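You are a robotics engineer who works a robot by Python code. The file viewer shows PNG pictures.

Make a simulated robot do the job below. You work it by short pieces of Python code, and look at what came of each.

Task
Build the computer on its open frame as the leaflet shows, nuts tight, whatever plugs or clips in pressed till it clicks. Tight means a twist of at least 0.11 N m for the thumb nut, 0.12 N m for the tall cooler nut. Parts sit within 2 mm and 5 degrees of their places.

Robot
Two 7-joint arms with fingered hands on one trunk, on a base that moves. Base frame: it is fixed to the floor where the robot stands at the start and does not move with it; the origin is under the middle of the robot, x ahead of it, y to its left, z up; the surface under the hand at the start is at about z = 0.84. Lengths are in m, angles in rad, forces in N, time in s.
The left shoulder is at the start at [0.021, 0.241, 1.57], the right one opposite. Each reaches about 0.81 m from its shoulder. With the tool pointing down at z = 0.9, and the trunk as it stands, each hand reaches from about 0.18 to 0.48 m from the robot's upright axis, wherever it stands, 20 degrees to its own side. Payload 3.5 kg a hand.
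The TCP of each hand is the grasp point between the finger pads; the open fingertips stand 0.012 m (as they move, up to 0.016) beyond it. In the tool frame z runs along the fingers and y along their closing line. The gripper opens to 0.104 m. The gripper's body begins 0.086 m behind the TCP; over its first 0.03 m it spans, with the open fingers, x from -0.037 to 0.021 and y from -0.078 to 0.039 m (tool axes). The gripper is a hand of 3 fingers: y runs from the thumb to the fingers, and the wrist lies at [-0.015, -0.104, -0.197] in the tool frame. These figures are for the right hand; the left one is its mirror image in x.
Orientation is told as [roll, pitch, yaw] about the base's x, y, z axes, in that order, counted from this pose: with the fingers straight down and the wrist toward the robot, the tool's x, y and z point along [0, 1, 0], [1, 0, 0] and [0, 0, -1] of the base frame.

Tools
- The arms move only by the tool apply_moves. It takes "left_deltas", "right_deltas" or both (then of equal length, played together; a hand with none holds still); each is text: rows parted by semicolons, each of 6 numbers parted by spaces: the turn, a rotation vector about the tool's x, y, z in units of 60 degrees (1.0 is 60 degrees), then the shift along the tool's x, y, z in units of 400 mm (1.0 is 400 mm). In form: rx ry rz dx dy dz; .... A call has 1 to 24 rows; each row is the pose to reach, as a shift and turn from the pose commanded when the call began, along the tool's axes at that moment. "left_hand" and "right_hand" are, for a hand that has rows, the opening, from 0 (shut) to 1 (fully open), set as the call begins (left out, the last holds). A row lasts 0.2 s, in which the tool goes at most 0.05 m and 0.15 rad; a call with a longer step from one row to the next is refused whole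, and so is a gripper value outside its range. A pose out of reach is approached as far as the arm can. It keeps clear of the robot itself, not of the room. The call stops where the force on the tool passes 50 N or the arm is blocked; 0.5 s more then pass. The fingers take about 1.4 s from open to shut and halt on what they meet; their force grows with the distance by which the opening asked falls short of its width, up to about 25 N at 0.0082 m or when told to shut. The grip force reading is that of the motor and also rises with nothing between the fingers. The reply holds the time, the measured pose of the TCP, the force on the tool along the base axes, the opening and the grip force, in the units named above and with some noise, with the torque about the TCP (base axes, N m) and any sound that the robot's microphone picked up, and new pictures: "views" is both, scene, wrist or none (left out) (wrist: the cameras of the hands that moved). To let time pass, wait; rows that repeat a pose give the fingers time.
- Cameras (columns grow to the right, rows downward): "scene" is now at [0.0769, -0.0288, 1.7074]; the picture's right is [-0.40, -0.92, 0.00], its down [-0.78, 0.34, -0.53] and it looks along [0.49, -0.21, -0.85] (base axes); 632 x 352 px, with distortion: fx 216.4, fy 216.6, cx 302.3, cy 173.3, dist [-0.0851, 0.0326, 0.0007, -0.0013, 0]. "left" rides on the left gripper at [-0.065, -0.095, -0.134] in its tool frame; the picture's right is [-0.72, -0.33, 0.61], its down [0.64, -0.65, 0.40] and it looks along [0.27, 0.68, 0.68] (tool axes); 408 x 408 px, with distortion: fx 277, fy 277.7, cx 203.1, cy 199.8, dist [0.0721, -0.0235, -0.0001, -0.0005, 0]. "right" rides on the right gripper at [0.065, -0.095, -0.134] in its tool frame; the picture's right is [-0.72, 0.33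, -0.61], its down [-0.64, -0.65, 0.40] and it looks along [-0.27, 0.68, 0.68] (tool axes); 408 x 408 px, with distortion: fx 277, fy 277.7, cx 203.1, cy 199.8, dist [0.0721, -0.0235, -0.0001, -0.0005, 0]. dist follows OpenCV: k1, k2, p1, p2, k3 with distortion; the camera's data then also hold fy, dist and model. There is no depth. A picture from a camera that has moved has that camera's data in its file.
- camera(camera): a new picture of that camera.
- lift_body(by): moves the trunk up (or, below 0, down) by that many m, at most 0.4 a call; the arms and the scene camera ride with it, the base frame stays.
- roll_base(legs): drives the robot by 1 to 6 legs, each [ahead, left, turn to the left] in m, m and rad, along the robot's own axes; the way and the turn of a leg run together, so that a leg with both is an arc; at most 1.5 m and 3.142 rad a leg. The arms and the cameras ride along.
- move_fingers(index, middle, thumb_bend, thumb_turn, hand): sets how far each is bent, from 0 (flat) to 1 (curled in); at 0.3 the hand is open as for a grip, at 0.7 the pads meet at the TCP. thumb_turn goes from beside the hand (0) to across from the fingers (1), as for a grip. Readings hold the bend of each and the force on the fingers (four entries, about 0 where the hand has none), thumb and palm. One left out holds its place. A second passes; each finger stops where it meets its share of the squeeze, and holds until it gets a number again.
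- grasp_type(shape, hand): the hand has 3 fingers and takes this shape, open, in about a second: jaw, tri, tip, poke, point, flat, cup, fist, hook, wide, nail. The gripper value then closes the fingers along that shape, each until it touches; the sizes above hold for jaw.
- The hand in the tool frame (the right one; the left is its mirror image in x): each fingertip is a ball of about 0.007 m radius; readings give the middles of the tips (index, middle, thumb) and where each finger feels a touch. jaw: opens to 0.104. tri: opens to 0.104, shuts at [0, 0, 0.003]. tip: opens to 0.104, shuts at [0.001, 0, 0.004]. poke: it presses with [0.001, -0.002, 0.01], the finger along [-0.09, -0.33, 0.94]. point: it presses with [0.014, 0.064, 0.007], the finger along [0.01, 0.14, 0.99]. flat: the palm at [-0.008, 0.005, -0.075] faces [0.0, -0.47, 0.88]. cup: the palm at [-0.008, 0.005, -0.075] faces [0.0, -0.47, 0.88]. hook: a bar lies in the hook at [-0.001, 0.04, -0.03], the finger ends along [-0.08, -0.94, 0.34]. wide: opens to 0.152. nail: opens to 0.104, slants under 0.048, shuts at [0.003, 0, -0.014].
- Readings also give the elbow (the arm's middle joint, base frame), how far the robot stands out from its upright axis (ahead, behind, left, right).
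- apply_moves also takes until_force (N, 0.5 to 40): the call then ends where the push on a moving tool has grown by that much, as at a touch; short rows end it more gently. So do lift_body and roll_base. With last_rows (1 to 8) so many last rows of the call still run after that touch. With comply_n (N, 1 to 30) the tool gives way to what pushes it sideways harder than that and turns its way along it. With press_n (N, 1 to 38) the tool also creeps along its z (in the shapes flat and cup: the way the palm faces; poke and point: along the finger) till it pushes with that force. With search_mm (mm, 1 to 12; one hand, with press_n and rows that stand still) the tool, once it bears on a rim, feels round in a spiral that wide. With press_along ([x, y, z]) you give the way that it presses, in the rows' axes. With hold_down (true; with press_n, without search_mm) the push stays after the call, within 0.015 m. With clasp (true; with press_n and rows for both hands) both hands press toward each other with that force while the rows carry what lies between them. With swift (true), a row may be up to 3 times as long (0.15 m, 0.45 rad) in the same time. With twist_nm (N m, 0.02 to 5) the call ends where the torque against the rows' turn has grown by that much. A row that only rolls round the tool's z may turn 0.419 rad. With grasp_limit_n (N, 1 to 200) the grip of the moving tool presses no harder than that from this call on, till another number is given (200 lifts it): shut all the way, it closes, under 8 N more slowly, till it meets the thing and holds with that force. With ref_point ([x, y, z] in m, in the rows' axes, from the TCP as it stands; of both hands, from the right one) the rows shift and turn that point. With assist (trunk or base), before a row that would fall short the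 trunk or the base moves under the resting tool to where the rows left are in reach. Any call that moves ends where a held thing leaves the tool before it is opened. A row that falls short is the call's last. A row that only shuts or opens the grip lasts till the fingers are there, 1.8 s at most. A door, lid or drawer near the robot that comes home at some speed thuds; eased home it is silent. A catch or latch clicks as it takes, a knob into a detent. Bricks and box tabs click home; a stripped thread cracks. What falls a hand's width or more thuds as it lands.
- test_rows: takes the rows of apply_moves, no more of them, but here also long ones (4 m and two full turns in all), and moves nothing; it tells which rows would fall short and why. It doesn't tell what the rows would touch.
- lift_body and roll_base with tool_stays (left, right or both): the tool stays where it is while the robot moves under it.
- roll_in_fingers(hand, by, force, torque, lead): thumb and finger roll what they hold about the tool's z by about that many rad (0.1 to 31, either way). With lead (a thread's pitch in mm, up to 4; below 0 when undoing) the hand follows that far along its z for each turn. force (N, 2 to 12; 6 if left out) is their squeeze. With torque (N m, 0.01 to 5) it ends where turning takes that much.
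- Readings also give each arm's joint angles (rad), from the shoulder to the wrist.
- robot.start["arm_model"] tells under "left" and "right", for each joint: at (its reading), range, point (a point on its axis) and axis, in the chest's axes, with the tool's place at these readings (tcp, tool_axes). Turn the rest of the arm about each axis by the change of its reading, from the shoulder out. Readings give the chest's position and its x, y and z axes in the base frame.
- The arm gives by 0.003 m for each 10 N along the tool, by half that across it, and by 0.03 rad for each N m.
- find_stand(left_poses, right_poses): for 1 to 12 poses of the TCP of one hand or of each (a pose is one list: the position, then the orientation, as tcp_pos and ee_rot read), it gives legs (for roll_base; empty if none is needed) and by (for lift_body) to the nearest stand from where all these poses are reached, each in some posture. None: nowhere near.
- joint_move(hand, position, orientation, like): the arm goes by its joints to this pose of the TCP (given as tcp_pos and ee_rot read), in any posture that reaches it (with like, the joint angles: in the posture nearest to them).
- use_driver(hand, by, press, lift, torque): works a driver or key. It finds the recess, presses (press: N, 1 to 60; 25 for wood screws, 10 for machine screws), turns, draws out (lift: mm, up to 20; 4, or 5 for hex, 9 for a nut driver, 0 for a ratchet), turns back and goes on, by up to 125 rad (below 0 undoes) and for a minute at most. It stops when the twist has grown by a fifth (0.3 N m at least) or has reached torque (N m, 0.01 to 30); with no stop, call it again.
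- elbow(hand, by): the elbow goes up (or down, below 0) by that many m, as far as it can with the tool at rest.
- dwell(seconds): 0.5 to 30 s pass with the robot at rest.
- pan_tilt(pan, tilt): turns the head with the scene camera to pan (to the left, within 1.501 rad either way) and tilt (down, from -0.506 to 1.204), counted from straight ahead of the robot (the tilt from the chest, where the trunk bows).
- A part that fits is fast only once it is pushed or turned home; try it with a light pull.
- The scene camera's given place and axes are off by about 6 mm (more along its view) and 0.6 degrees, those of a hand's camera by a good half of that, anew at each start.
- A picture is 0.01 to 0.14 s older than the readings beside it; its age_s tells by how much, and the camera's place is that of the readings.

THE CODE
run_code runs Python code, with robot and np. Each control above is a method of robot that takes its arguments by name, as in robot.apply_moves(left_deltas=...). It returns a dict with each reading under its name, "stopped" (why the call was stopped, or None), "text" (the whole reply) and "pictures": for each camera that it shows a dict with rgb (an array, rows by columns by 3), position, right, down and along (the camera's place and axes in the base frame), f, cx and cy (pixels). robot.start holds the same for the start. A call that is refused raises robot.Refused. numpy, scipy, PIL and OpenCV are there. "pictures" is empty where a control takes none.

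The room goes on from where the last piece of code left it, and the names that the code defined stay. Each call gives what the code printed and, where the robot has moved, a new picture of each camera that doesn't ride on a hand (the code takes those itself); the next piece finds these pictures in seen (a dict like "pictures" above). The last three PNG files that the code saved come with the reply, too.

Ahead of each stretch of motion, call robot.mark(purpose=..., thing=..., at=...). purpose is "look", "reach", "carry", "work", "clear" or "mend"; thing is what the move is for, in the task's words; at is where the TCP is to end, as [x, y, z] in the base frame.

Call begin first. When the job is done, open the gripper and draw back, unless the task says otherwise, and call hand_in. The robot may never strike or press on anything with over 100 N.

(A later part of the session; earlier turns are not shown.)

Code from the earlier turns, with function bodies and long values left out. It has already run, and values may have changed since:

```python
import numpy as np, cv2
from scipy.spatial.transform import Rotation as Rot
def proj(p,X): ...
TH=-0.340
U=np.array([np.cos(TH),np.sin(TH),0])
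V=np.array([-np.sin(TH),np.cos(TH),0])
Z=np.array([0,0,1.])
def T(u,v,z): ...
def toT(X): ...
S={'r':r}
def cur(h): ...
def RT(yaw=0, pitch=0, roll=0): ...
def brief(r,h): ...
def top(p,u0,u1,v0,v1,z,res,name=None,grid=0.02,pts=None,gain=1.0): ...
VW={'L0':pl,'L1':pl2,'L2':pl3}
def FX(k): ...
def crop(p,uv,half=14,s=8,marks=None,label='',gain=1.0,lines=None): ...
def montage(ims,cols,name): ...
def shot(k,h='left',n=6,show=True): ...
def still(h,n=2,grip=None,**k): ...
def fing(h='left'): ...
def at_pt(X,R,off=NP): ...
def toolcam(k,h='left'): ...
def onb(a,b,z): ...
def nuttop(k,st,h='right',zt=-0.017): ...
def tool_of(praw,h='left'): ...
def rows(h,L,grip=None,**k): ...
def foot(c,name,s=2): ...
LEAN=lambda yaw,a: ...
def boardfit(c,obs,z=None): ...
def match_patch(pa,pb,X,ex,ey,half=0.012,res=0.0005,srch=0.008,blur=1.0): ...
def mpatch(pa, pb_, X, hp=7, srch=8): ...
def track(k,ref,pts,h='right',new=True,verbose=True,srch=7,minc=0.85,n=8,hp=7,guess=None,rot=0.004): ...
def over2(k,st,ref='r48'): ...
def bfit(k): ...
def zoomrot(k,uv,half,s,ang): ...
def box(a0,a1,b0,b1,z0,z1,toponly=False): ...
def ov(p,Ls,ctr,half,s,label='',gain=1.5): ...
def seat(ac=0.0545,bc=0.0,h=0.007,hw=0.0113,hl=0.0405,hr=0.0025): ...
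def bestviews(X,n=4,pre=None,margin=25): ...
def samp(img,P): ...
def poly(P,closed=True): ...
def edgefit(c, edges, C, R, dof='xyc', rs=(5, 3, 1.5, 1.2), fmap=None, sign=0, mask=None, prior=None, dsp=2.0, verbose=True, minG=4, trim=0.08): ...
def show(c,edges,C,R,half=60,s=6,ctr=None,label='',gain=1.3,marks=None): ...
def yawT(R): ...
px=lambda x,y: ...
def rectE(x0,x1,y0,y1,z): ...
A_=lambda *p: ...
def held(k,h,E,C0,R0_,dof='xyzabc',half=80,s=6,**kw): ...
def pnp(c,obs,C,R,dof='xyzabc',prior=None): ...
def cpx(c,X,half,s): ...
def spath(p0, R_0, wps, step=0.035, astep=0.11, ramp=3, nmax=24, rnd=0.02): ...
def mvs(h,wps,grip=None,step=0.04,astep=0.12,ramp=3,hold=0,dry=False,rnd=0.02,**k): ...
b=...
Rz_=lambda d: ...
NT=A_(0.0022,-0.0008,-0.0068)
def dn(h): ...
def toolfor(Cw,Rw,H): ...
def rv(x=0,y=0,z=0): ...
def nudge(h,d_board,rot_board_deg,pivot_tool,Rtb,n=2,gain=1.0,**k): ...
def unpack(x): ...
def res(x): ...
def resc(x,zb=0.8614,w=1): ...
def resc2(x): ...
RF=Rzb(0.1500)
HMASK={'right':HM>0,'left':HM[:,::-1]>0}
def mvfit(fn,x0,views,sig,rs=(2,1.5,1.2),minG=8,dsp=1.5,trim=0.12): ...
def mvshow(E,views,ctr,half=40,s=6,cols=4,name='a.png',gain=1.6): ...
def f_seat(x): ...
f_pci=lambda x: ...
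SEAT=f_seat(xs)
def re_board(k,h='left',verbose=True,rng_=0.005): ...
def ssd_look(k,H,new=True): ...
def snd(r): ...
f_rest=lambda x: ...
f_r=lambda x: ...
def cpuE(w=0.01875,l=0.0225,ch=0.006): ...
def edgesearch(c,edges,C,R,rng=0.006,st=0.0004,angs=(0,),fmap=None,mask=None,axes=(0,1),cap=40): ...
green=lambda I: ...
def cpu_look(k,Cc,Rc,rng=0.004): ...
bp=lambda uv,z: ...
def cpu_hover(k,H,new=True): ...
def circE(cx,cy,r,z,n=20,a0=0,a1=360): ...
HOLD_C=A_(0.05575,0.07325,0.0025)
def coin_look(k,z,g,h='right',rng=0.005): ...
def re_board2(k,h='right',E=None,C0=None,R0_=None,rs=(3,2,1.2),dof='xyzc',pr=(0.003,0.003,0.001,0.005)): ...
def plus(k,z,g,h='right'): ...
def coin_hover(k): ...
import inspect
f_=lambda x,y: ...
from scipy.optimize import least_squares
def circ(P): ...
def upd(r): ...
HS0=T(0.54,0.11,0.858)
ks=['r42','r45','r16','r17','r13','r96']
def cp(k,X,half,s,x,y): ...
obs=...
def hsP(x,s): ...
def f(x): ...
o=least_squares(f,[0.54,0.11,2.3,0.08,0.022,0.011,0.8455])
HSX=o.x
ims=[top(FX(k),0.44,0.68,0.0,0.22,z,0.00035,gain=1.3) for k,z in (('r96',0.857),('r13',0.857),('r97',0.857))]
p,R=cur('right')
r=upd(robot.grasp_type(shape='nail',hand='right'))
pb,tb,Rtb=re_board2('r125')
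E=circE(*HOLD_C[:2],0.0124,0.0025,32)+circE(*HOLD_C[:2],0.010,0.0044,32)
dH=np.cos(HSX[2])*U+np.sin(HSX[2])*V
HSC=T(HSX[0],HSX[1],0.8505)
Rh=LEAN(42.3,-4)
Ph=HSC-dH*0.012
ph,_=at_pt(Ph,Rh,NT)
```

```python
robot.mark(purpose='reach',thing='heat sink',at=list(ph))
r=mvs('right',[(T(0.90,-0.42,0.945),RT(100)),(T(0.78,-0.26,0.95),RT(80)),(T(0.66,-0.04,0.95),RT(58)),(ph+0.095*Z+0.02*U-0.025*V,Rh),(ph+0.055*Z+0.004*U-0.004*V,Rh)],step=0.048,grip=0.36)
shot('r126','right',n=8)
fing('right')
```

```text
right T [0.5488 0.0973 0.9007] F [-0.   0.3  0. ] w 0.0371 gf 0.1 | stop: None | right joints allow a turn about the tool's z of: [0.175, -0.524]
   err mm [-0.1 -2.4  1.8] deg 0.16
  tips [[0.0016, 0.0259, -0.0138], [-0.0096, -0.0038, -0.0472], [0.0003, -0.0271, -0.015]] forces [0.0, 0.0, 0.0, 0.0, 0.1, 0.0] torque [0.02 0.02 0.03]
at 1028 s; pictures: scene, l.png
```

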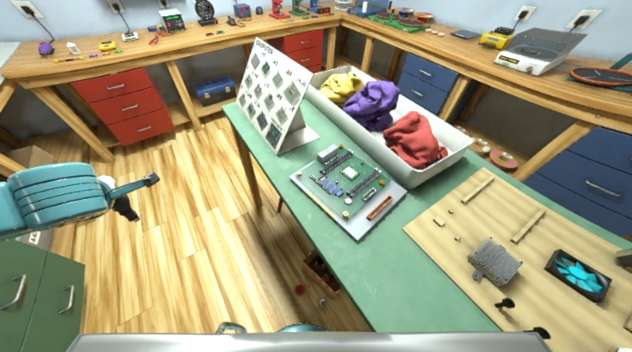

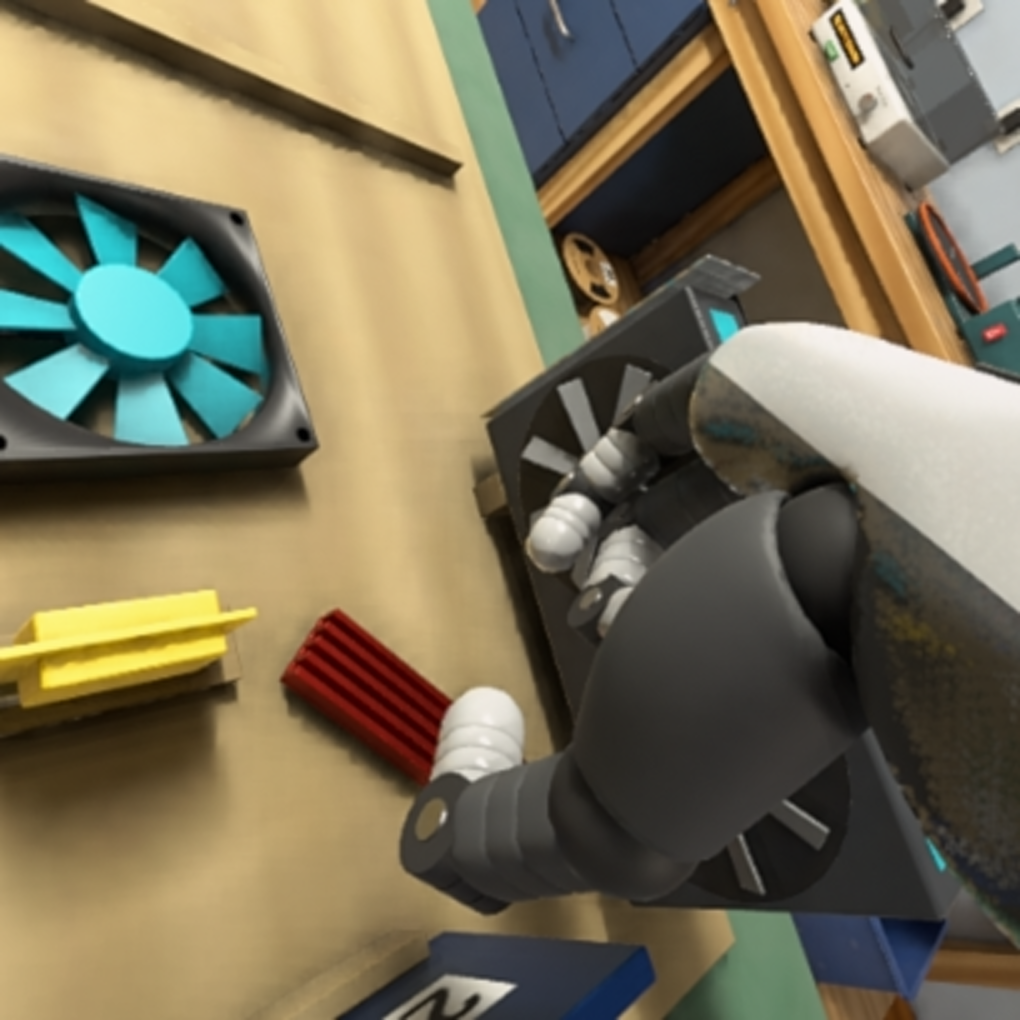

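```python
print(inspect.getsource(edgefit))
def Rw(deg): return Rot.from_euler('z',TH+np.radians(deg)).as_matrix()
HL,HW,HH=0.040,0.011,0.010
E_HS=box(-HL,HL,-HW,HW,0,HH)
c=FX('r126'); Chs=T(HSX[0],HSX[1],0.8455); Rhs=Rw(132.33)
gp=[np.array([T(0.486,0.019,0.862),T(0.486,0.184,0.862),T(0.486,0.184,0.951),T(0.486,0.019,0.951),T(0.486,0.019,0.862)]),np.array([T(0.644,0.163,0.916),T(0.544,0.163,0.916),T(0.544,0.163,0.85)])]
a=show(c,E_HS,Chs,Rhs,45,10,ctr=(-0.02,0,0),gain=1.6)
b=crop(c,(204,204),204,2.2,lines=[proj(c,np.concatenate([np.linspace(L[i],L[i+1],10) for i in range(len(L)-1)])) for L in gp],gain=1.3)
montage([a,b],2,'m.png')
```

```text
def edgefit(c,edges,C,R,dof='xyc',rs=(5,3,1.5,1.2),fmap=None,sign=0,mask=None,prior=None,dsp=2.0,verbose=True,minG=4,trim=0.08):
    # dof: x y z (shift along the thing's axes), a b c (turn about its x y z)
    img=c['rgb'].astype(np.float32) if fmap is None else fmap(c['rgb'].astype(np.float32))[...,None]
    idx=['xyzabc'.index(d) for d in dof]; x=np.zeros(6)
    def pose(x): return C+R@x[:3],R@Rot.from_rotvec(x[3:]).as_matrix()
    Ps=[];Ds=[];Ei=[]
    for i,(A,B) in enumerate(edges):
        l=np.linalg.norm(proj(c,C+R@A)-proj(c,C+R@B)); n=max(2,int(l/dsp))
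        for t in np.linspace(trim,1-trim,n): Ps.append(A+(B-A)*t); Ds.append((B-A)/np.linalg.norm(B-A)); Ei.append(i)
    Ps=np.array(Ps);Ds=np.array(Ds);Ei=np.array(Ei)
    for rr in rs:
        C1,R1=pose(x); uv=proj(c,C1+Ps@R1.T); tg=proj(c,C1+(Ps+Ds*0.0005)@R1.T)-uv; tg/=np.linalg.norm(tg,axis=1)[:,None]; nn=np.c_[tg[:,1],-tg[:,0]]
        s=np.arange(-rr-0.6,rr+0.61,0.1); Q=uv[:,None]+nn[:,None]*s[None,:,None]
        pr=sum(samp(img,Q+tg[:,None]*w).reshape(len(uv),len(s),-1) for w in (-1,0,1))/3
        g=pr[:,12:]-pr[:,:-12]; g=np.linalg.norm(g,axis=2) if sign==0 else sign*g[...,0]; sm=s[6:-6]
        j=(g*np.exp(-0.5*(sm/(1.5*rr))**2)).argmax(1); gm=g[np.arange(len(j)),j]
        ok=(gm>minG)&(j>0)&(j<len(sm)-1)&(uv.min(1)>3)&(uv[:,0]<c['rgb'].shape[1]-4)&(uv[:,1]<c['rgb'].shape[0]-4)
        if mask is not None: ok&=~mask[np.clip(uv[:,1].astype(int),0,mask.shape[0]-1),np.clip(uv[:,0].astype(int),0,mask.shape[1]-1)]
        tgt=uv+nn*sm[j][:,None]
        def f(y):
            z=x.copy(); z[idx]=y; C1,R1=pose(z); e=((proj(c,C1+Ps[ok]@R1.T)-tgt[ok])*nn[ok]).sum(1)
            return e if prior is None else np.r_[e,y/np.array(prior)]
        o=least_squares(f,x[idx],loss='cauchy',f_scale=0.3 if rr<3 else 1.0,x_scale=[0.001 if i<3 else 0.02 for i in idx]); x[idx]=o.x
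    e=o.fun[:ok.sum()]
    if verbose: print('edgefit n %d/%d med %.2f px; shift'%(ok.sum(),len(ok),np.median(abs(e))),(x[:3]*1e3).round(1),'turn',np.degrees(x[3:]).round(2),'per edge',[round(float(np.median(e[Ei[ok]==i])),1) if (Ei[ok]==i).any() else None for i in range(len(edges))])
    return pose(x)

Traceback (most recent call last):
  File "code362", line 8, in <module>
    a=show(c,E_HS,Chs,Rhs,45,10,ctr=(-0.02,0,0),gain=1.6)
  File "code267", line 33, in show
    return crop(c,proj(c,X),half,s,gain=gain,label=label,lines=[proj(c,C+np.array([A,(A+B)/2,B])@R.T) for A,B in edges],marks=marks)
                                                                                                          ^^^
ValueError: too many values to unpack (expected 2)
at 1028 s; pictures: none, as the robot has not moved
```

```python
def boxE(x0,x1,y0,y1,z0,z1,cam=None):
    """edges of a box; with cam (position in the box frame) only the visible ones"""
    lo=[x0,y0,z0];hi=[x1,y1,z1];E=[]
    for ax in range(3):
        o1,o2=[i for i in range(3) if i!=ax]
        for s1 in (0,1):
            for s2 in (0,1):
                A=np.zeros(3);A[ax]=lo[ax];A[o1]=(lo,hi)[s1][o1];A[o2]=(lo,hi)[s2][o2];B=A.copy();B[ax]=hi[ax]
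                if cam is not None:
                    v1=(cam[o1]>hi[o1]) if s1 else (cam[o1]<lo[o1]); v2=(cam[o2]>hi[o2]) if s2 else (cam[o2]<lo[o2])
                    if not(v1 or v2): continue
                E.append((A,B))
    return E
def silE(x0,x1,y0,y1,z0,z1,cam):
    lo=[x0,y0,z0];hi=[x1,y1,z1];E=[]
    for ax in range(3):
        o1,o2=[i for i in range(3) if i!=ax]
        for s1 in (0,1):
            for s2 in (0,1):
                A=np.zeros(3);A[ax]=lo[ax];A[o1]=(lo,hi)[s1][o1];A[o2]=(lo,hi)[s2][o2];B=A.copy();B[ax]=hi[ax]
                v1=(cam[o1]>hi[o1]) if s1 else (cam[o1]<lo[o1]); v2=(cam[o2]>hi[o2]) if s2 else (cam[o2]<lo[o2])
                if v1!=v2: E.append((A,B))
    return E
def camin(c,C,R): return R.T@(c['position']-C)
red=lambda im:im[...,0]-1.3*im[...,1]
E=silE(-HL,HL,-HW,HW,0,HH,camin(c,Chs,Rhs))
C1,R1=edgefit(c,E,Chs,Rhs,'xyc',rs=(5,3,1.5),fmap=red,mask=HMASK['right'],prior=[0.005,0.005,0.02],minG=10); print(toT(C1))
a=show(c,boxE(-HL,HL,-HW,HW,0,HH,camin(c,Chs,Rhs)),C1,R1,45,10,ctr=(-0.02,0,0),gain=1.6)
b=crop(c,(204,204),204,2.2,lines=[proj(c,np.concatenate([np.linspace(L[i],L[i+1],10) for i in range(len(L)-1)])) for L in gp],gain=1.3)
montage([a,b],2,'m.png')
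```

```text
edgefit n 62/137 med 0.17 px; shift [-1.   1.3  0. ] turn [0.   0.   0.36] per edge [-0.1, 0.5, -0.1, None, 0.4, None]
[0.5389 0.1095 0.8455]
at 1028 s; pictures: m.png
```

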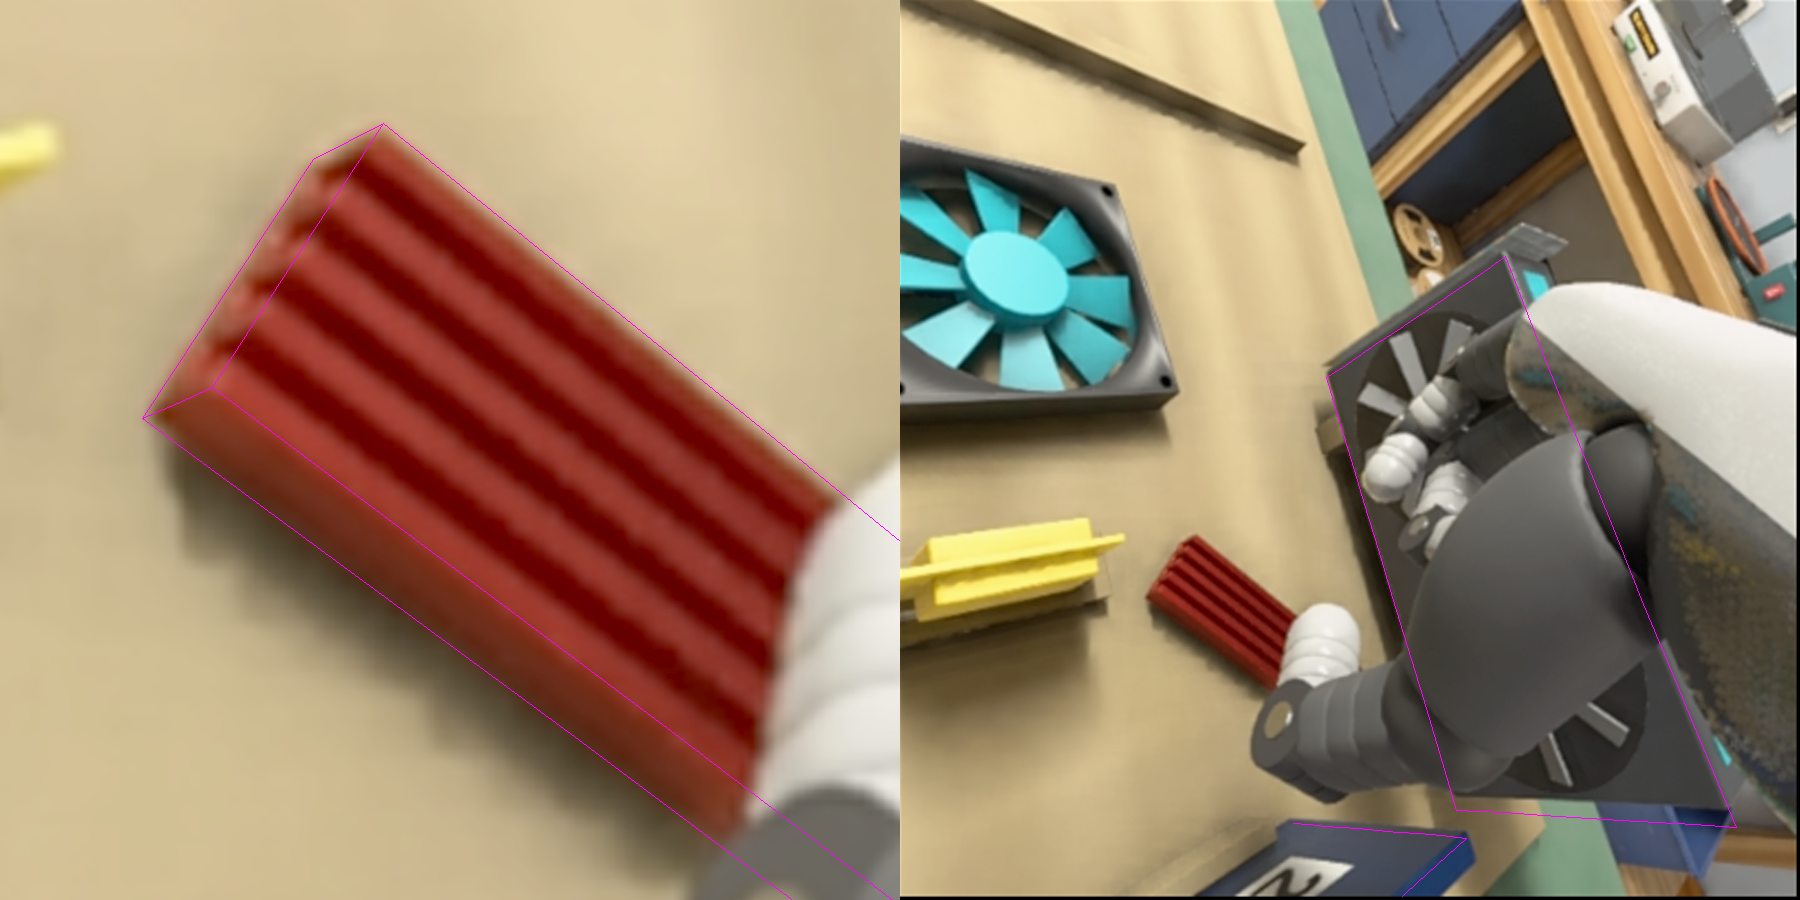

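```python
Chs,Rhs=C1,R1
Rh=LEAN(42.7,-4); Ph=Chs+Rhs@A_(-0.012,0,0.0045); ph,_=at_pt(Ph,Rh,NT); print(toT(ph))
r=mvs('right',[(ph+0.02*Z,Rh),(ph,Rh)],step=0.015,ramp=1,until_force=3)
c=shot('r127','right',n=8)
E=silE(-HL,HL,-HW,HW,0,HH,camin(c,Chs,Rhs))
C1,R1=edgefit(c,E,Chs,Rhs,'xyc',rs=(5,3,1.5),fmap=red,mask=HMASK['right'],prior=[0.005,0.005,0.02],minG=10); print(toT(C1))
pt,Rt=tool_of(VW['r127'],'right'); print('nails in heat sink frame',(R1.T@(pt+Rt@NT-C1)*1e3).round(1),(R1.T@Rt).round(3))
show(c,boxE(-HL,HL,-HW,HW,0,HH,camin(c,Chs,Rhs)),C1,R1,60,8,ctr=(-0.015,0,0),gain=1.6).save('m.png'); fing('right')
```

```text
[0.5446 0.1021 0.8434]
right T [0.5473 0.1011 0.8426] F [-0.4  0.3 -0.3] w 0.0371 gf 0.0 | stop: None | right joints allow a turn about the tool's z of: [0.349, -0.349]
   err mm [ 2.7 -1.  -0.8] deg 0.08
edgefit n 34/164 med 0.10 px; shift [ 0.2 -1.8  0. ] turn [ 0.    0.   -0.03] per edge [-0.1, 0.9, -0.0, None, 0.2, None]
[0.54   0.1109 0.8455]
nails in heat sink frame [-14.    0.4   4.5] [[-0.998 -0.002  0.07 ]
 [-0.001  1.     0.005]
 [-0.07   0.005 -0.998]]
  tips [[0.0016, 0.0259, -0.0138], [-0.0096, -0.0038, -0.0472], [0.0003, -0.0271, -0.015]] forces [0.0, 0.1, 0.1, 0.0, 0.0, 0.0] torque [ 0.    0.02 -0.01]
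at 1031 s; pictures: scene, l.png, m.png
```

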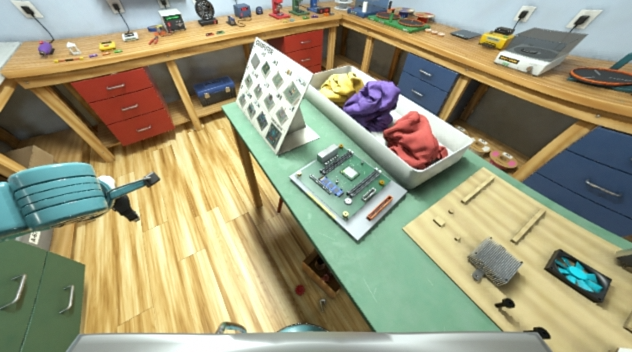

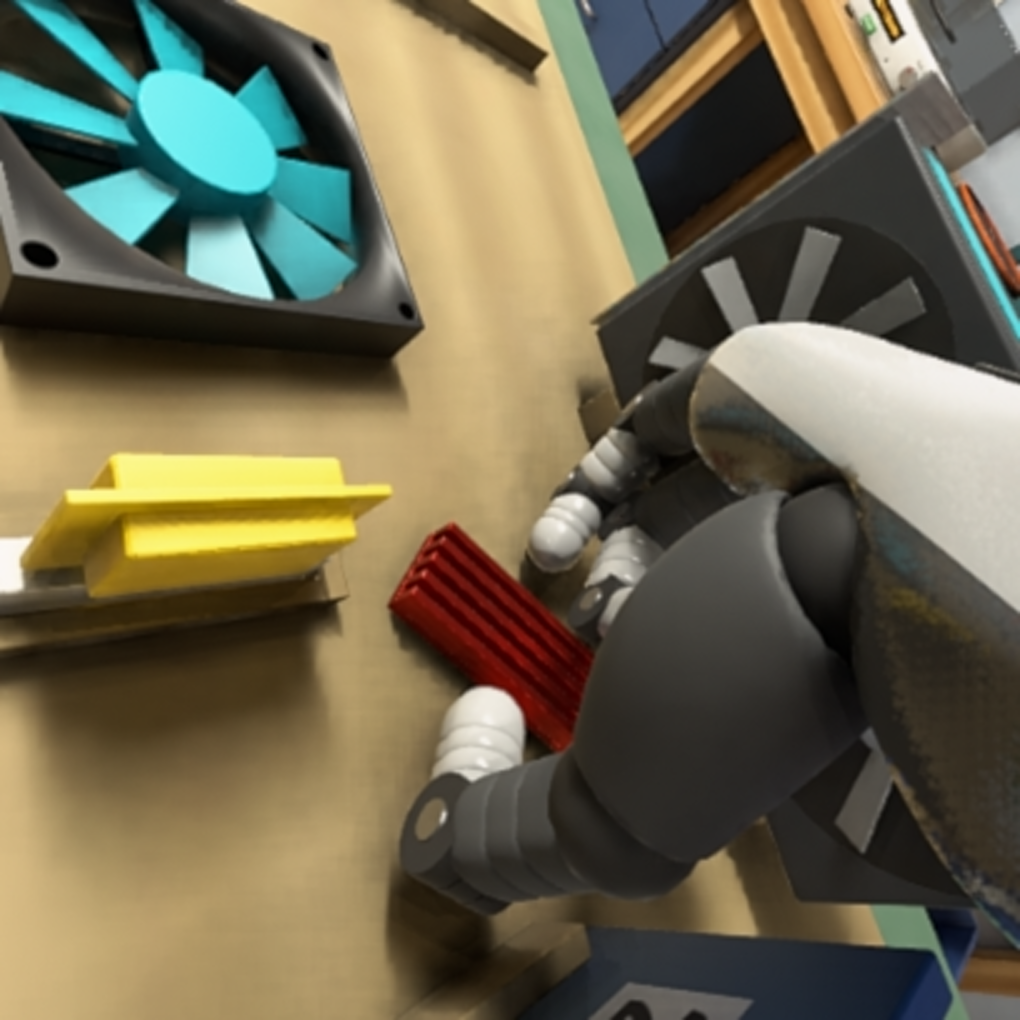

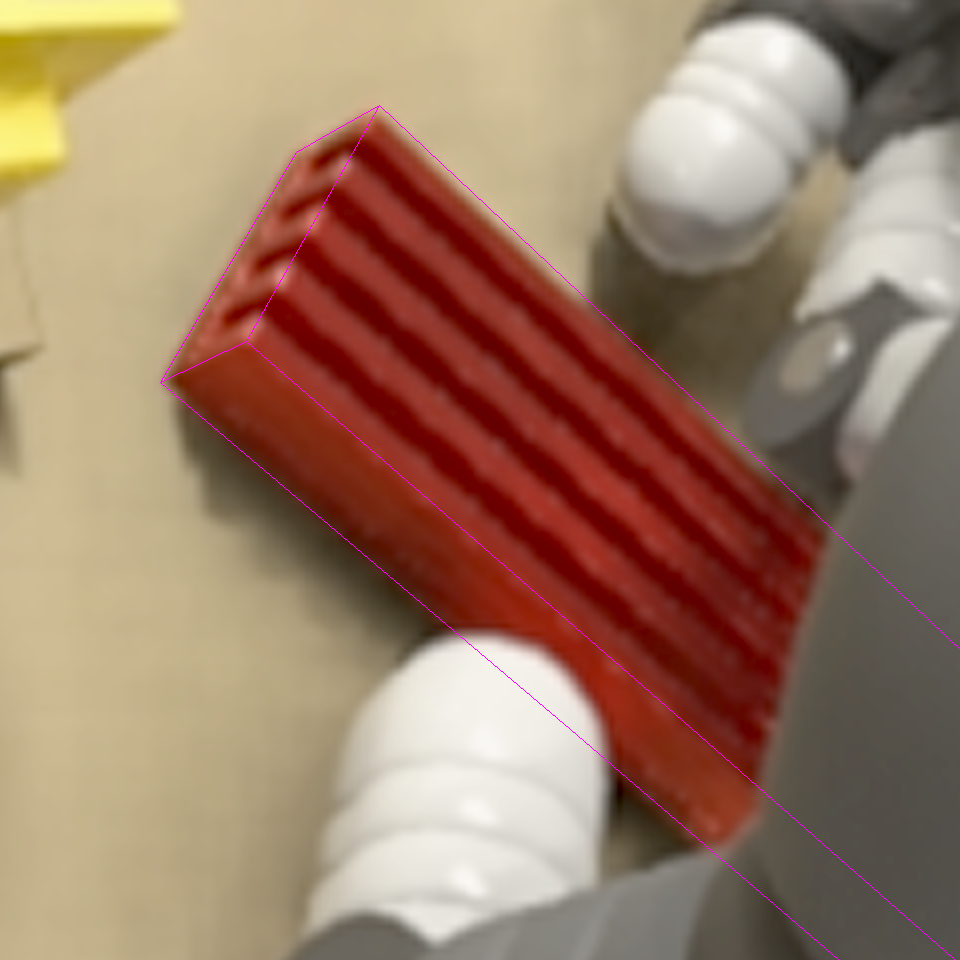

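```python
r=still('right',n=4,grip=0.0,grasp_limit_n=10); fing('right')
p,R=cur('right')
robot.mark(purpose='carry',thing='heat sink',at=list(onb(0.05465,-0.0125,0.0035)))
if 0.017<r['right_gripper_width']<0.026:
    r=mvs('right',[(p+0.025*Z+0.002*U-0.002*V,R)],step=0.01,ramp=1); fing('right')
    shot('r128','right',n=8)
    H0=(Rt.T@(C1-pt),Rt.T@R1); pc=toolcam('r128','right')
    E=silE(-HL,HL,-HW,HW,0,HH,camin(pc,*H0))
    HH_=edgefit(pc,E,*H0,'xyzbc',rs=(5,3,1.5),fmap=red,prior=[0.002,0.001,0.001,0.05,0.02],minG=10)
    show(pc,boxE(-HL,HL,-HW,HW,0,HH,camin(pc,*H0)),*HH_,60,8,ctr=(-0.015,0,0),gain=1.6).save('m.png')
```

```text
right T [0.5475 0.1013 0.843 ] F [-0.3  0.9  1.3] w 0.0166 gf 9.9 | stop: None | right joints allow a turn about the tool's z of: [0.349, -0.349]
  tips [[0.0024, 0.0151, -0.0127], [-0.0089, -0.0034, -0.0562], [0.0031, -0.0182, -0.0153]] forces [10.0, 0.0, 0.0, 0.1, 10.5, 0.0] torque [ 0.   -0.01 -0.01]
at 1033 s; pictures: scene
```

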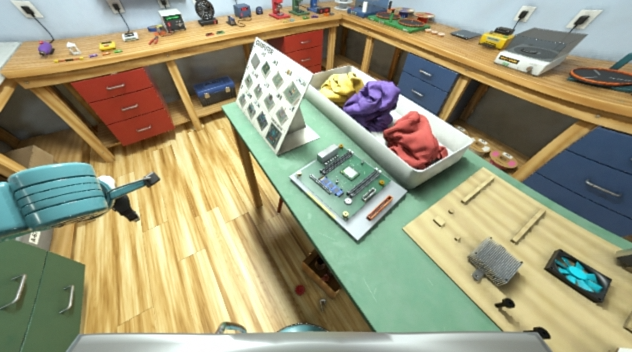

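```python
shot('r128','right',n=8,show=False)
H0=(Rt.T@(C1-pt),Rt.T@R1); pc=toolcam('r128','right')
E=silE(-HL,HL,-HW,HW,0,HH,camin(pc,*H0))
HH_=edgefit(pc,E,*H0,'xyc',rs=(5,3,1.5),fmap=red,prior=[0.002,0.002,0.02],minG=10)
montage([show(pc,boxE(-HL,HL,-HW,HW,0,HH,camin(pc,*H0)),*HH_,55,8,ctr=(-0.015,0,0),gain=1.6),crop(pc,proj(pc,HH_[0]+HH_[1]@A_(-0.015,0,0)),55,8,gain=1.6)],2,'m.png')
print(HH_[0]*1e3, [ (k,S['r'][k]) for k in S['r'] if 'touch' in k])
```

```text
edgefit n 76/164 med 0.19 px; shift [-0.3  0.2  0. ] turn [ 0.    0.   -1.88] per edge [-0.6, 0.2, 0.0, None, -0.1, None]
[-11.206   -1.0595  -1.3651] [('right_touch', [[0.0, 0.0095, -0.0098], None, [0.0007, -0.0123, -0.01]])]
at 1033 s; pictures: m.png
```

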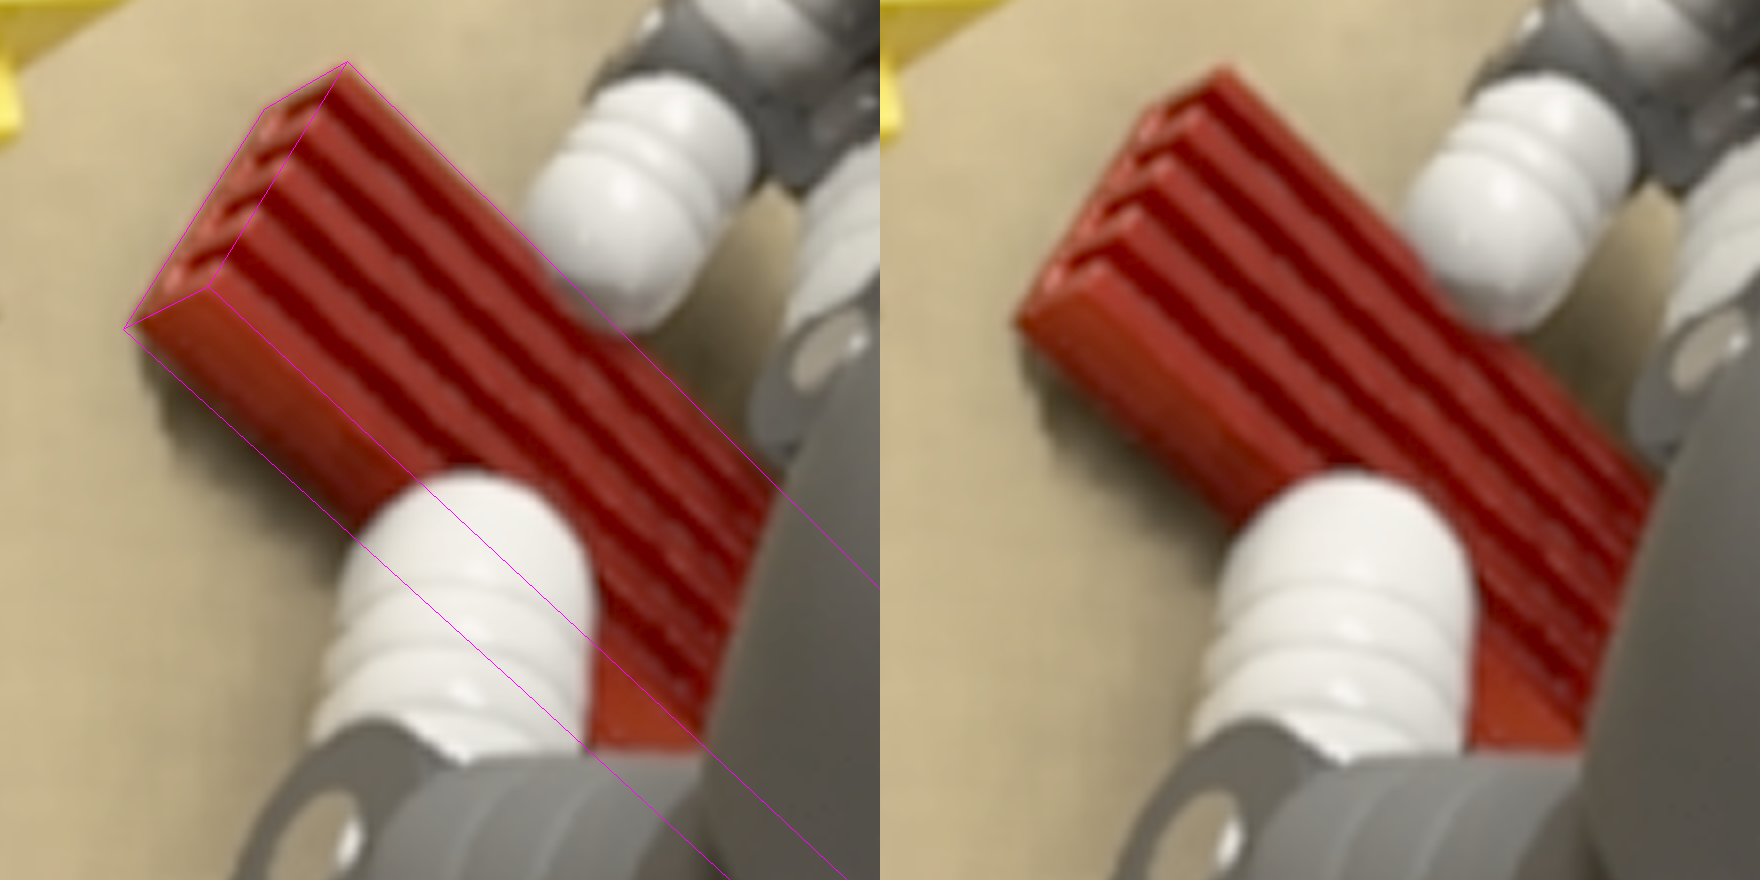

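```python
p,R=cur('right')
r=mvs('right',[(p+0.02*Z+0.001*U-0.001*V,R)],step=0.007,ramp=1); fing('right'); print(r['right_touch'])
shot('r129','right',n=8,show=False); pc=toolcam('r129','right')
H1=edgefit(pc,E,*HH_,'xyzbc',rs=(5,3,1.5),fmap=red,prior=[0.001,0.001,0.001,0.05,0.02],minG=10)
montage([show(pc,boxE(-HL,HL,-HW,HW,0,HH,camin(pc,*H0)),*HH_,55,8,ctr=(-0.015,0,0),gain=1.6),crop(pc,proj(pc,HH_[0]+HH_[1]@A_(-0.015,0,0)),55,8,gain=1.6)],2,'m.png')
```

```text
right T [0.5474 0.1005 0.8633] F [0.3 1.2 0.4] w 0.0165 gf 10.3 | stop: None | right joints allow a turn about the tool's z of: [0.349, -0.349]
   err mm [-1.   0.2  0.3] deg 0.16
  tips [[0.0024, 0.0151, -0.0127], [-0.0089, -0.0028, -0.0593], [0.0031, -0.0182, -0.0153]] forces [9.8, 0.0, 0.0, 0.1, 9.9, 0.1] torque [ 0.02  0.03 -0.01]
[[-0.0004, 0.01, -0.0097], None, [0.0018, -0.0114, -0.0092]]
edgefit n 83/166 med 0.09 px; shift [ 1.   2.6 -3.3] turn [ 0.    0.17 -0.18] per edge [-0.0, 0.0, 0.0, None, -0.0, None]
at 1034 s; pictures: scene, m.png
```

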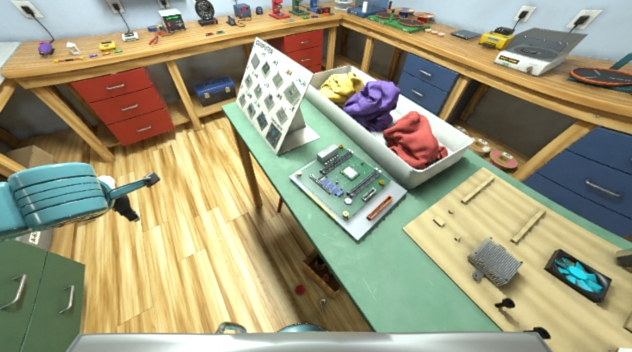

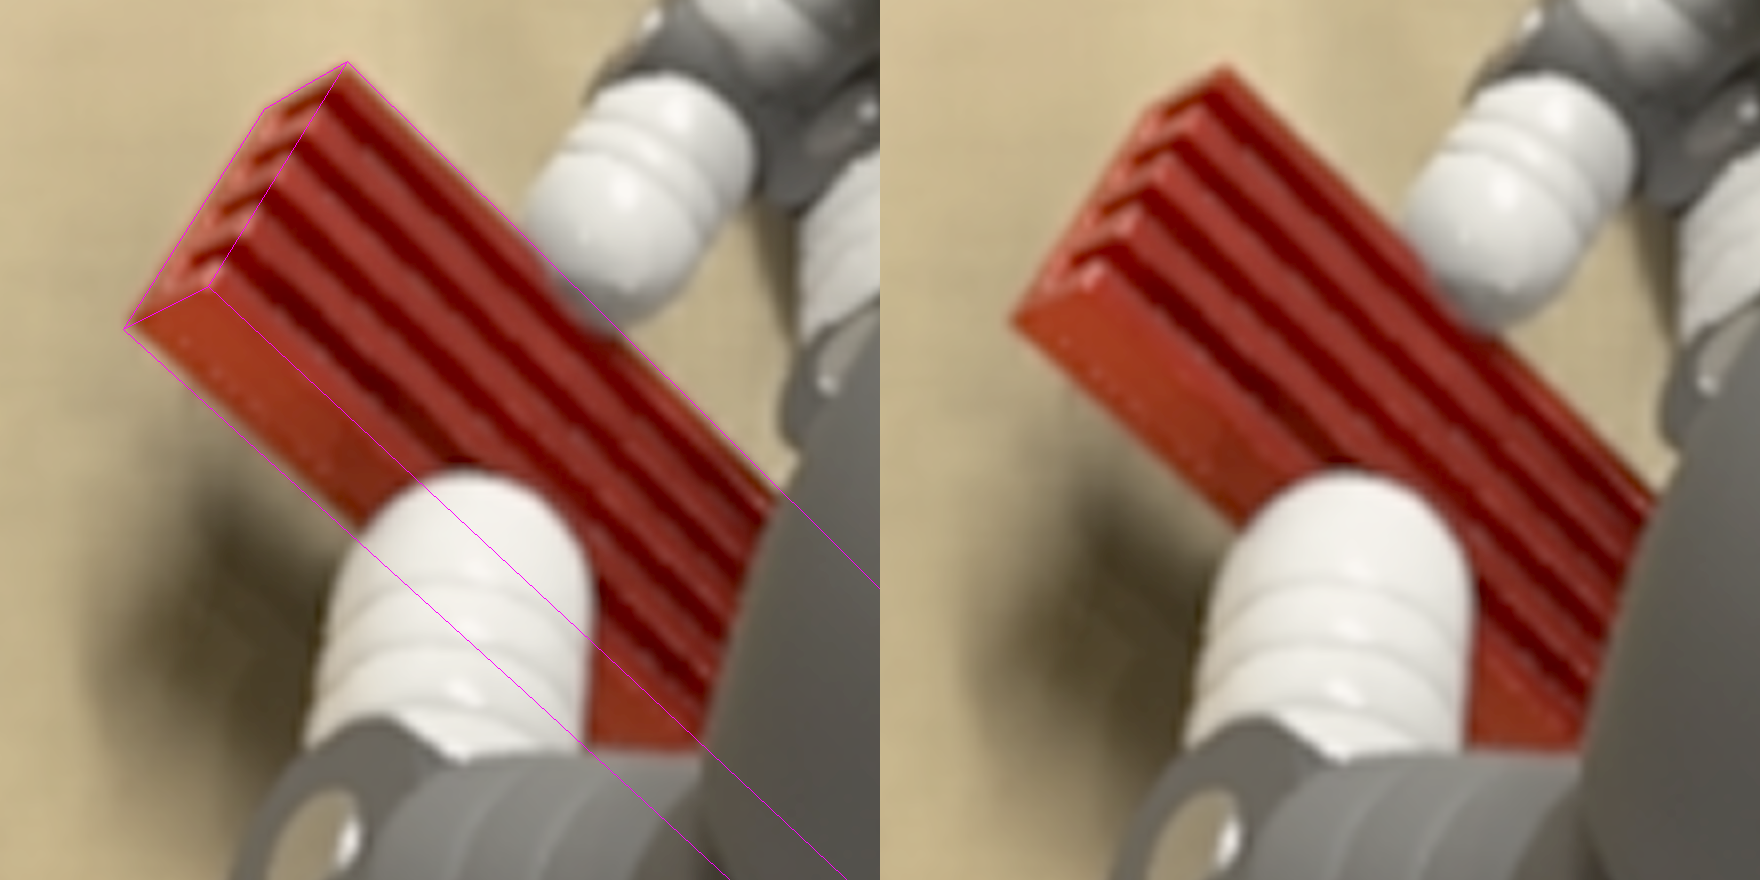

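```python
HHS=HH_
print(SEAT if len(str(SEAT))<300 else 'SEAT edges %d'%len(SEAT))
# heat sink frame on the board: its -x end (tool +x side) points to -b  => x axis = +b
Rsb=np.array([[0,-1,0],[1,0,0],[0,0,1.]])
Cw=onb(0.05465,0.00047,0.019); pw,Rw_=toolfor(Cw,RF@Rsb,HHS); print(toT(pw),yawT(Rw_),(Rw_[:,2]).round(3))
p,R=cur('right')
wps=[(p+0.04*Z+0.008*U-0.008*V,R),(T(0.60,0.05,0.925),LEAN(40,-4)),(T(0.67,-0.06,0.925),LEAN(35,-4)),(T(0.78,-0.28,0.925),LEAN(25,-4)),(T(0.90,-0.46,0.92),LEAN(13,-4)),(pw+0.02*Z,Rw_),(pw,Rw_)]
print(mvs('right',wps,dry=True,step=0.042))
```

```text
SEAT edges 24
[ 0.9477 -0.5436  0.8783] -79.32153511451551 [ 0.006  0.07  -0.998]
rows 22 max step 0.042 0.041 every row is in reach
True
at 1034 s; pictures: scene
```

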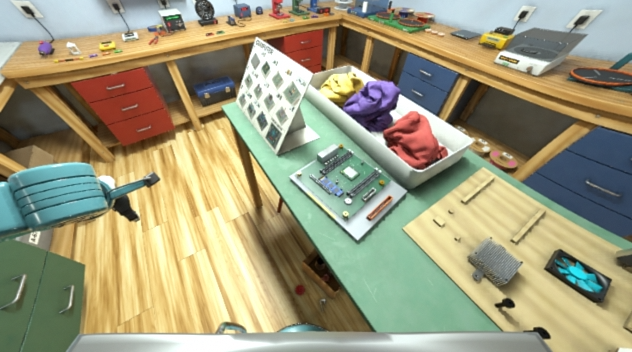

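```python
r=mvs('right',wps,step=0.042); fing('right')
def hs_hover(k):
    global HHS
    shot(k,'right',n=8); pb,tb,Rtb=re_board2(k); pc=toolcam(k,'right')
    E=silE(-HL,HL,-HW+0.0003,HW-0.0003,0,HH,camin(pc,*HHS))
    H=edgefit(pc,E,*HHS,'xybc',rs=(3,1.5),fmap=red,prior=[0.001,0.001,0.05,0.02],minG=10)
    Cb=tb+Rtb@H[0]; Rb=Rtb@H[1]; print('sink in board',(Cb*1e3).round(1),'rot',np.degrees(Rot.from_matrix(Rb@Rsb.T).as_rotvec()).round(2))
    Eb=[(Cb+Rb@A,Cb+Rb@B) for A,B in boxE(-HL,HL,-HW,HW,0,HH,camin(pc,*H))]
    montage([show(pb,Eb+SEAT,np.zeros(3),np.eye(3),70,7,ctr=(0.055,-0.012,0.012),gain=1.6),crop(pb,proj(pb,A_(0.055,-0.012,0.012)),70,7,gain=1.6)],2,'m.png')
    return H,Cb,Rb,Rtb,tb
H,Cb,Rb,Rtb,tb=hs_hover('r130')
```

```text
right T [ 0.9488 -0.5375  0.8759] F [ 0.8 -0.1  0.7] w 0.0163 gf 10.1 | stop: None | right joints allow a turn about the tool's z of: [0.698, -1.571]
   err mm [ 1.   6.1 -2.4] deg 0.5
  tips [[0.0024, 0.0151, -0.0127], [-0.0089, -0.0028, -0.0593], [0.0011, -0.0176, -0.0147]] forces [9.9, 0.0, 0.1, 0.0, 9.9, 0.1] torque [-0.03 -0.    0.  ]
edgefit n 323/715 med 0.10 px; shift [0.9 0.3 1. ] turn [0.   0.   0.05] 
edgefit n 80/165 med 0.12 px; shift [0.8 0.9 0. ] turn [ 0.   -1.43  2.35] per edge [-0.1, 0.1, 0.0, None, -0.0, None]
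sink in board [55.2  5.2 16.7] rot [1.82 0.06 2.72]
at 1039 s; pictures: scene, l.png, m.png
```

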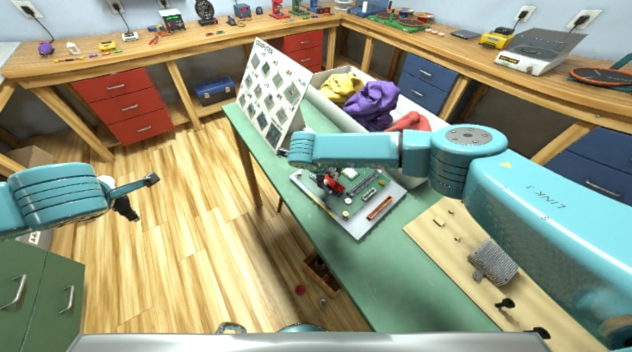

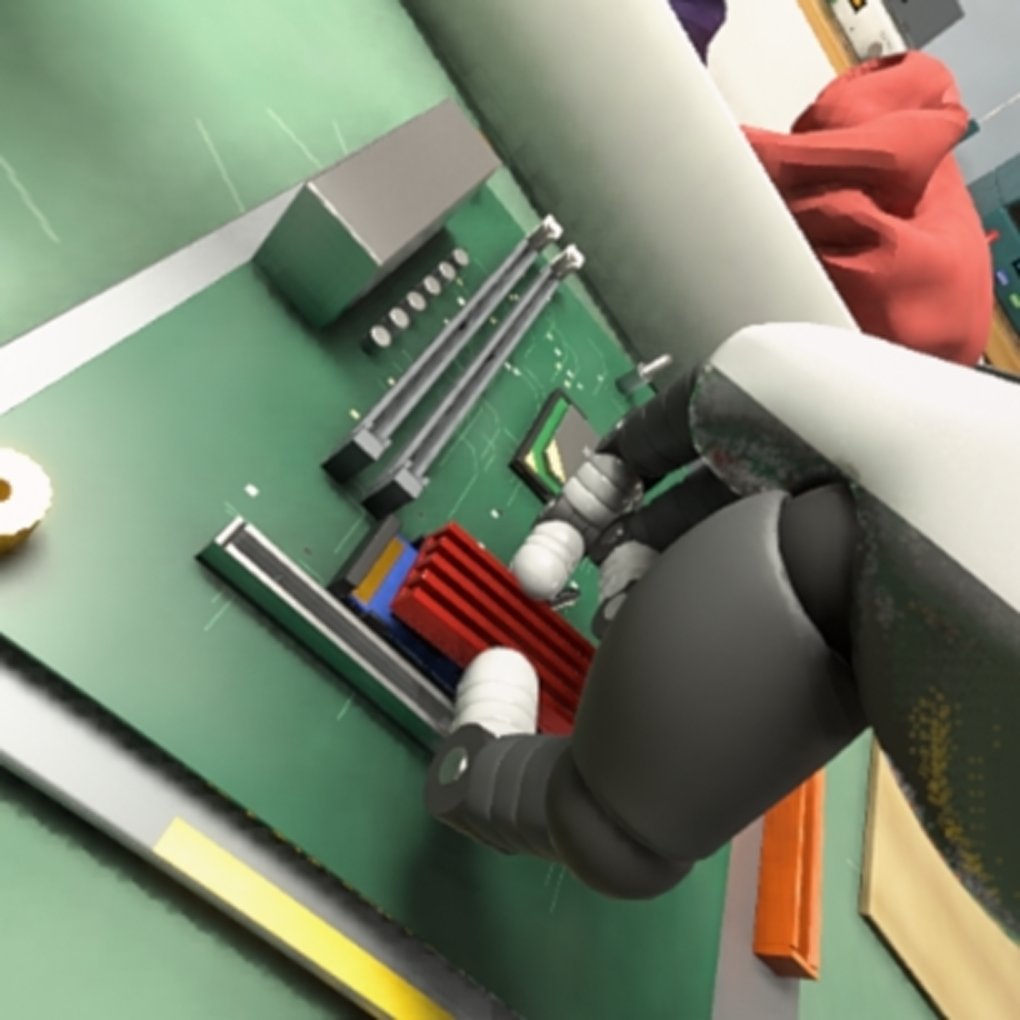

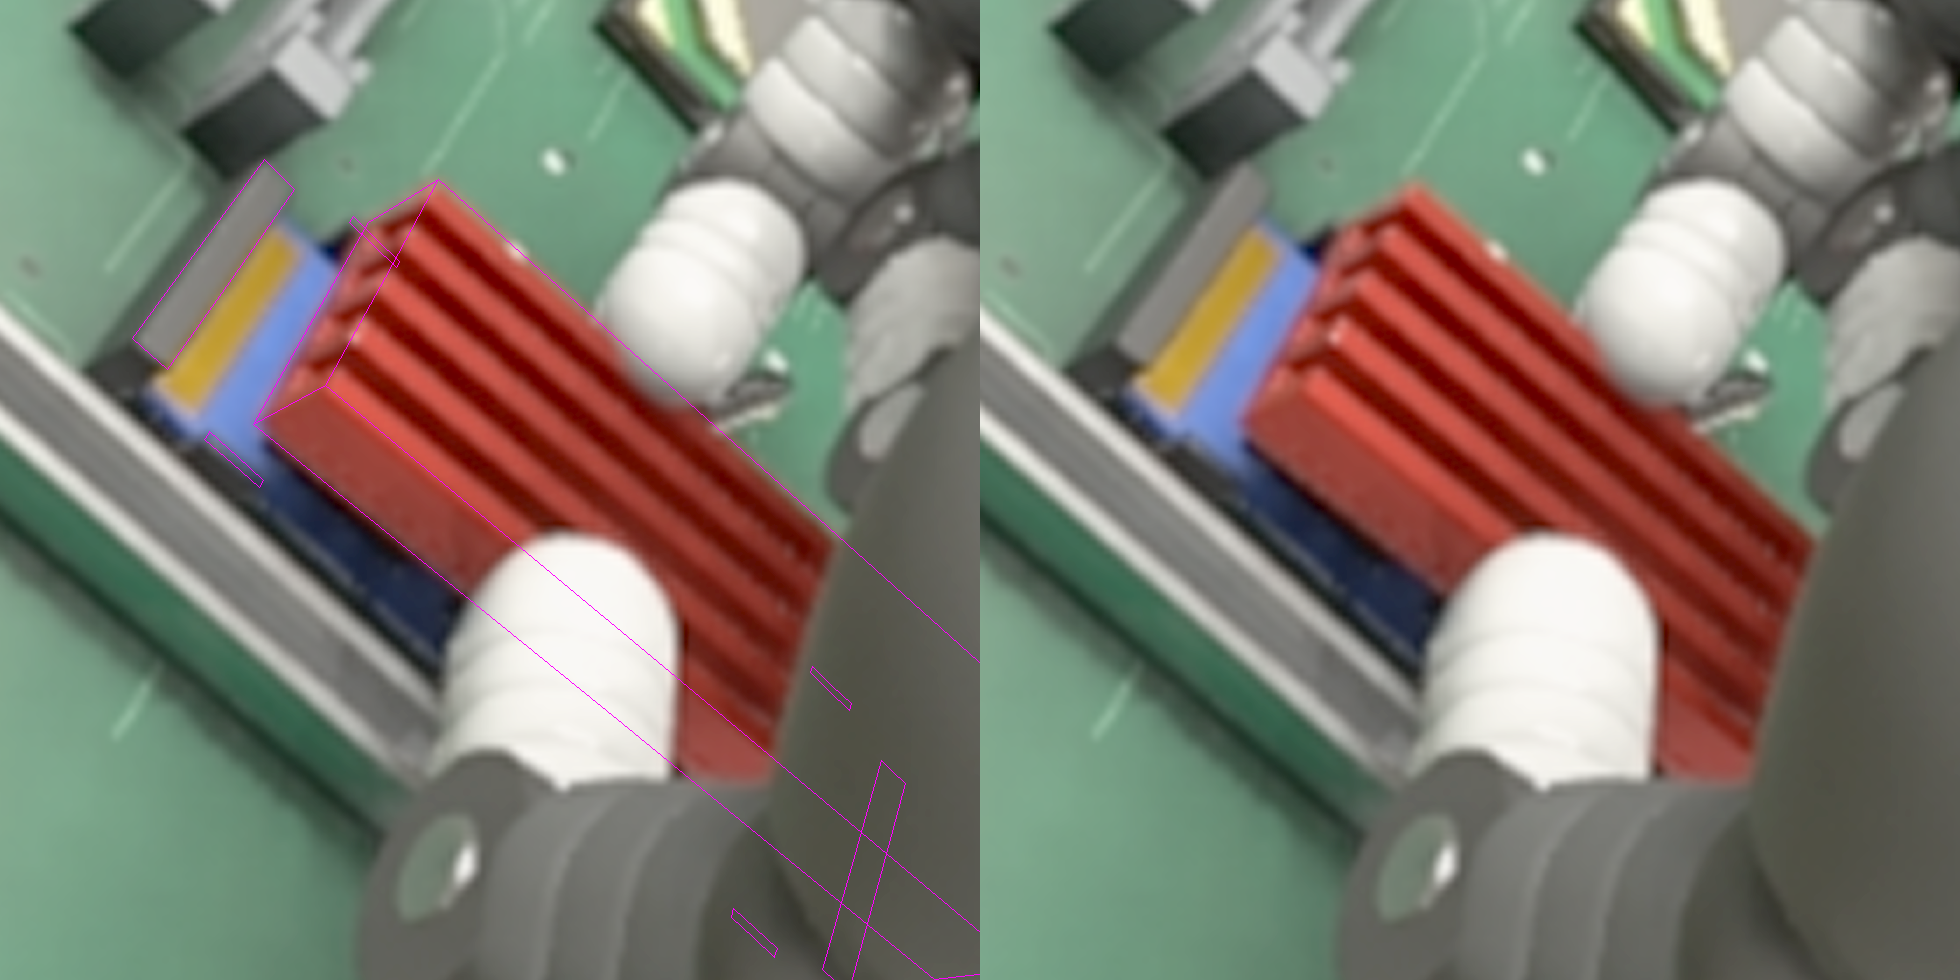

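```python
HHS=H
rot=np.degrees(Rot.from_matrix(Rb@Rsb.T).as_rotvec())
d=A_(0.05465,0.00047,0.0115)-Cb; print(d*1e3)
r=nudge('right',d,-rot,H[0],Rtb,n=4,until_force=2.5); fing('right')
H,Cb,Rb,Rtb,tb=hs_hover('r131')
```

```text
[-0.5976 -4.7338 -5.1618]
right T [ 0.948  -0.5464  0.8704] F [-0.   0.3 -0.5] w 0.0163 gf 10.4 | stop: None | right joints allow a turn about the tool's z of: [0.698, -1.571]
  tips [[0.0024, 0.0151, -0.0127], [-0.0089, -0.0028, -0.0593], [0.0011, -0.0176, -0.0147]] forces [9.9, 0.0, 0.0, 0.1, 9.9, 0.0] torque [-0.   -0.02  0.01]
edgefit n 320/727 med 0.13 px; shift [0.1 1.4 1.1] turn [ 0.   0.  -0.1] 
edgefit n 80/164 med 0.10 px; shift [0.1 0.1 0. ] turn [ 0.   -0.    0.07] per edge [-0.1, 0.0, -0.0, None, -0.0, None]
sink in board [53.6 -2.4 11. ] rot [ 0.05  0.01 -0.15]
at 1040 s; pictures: scene, l.png, m.png
```

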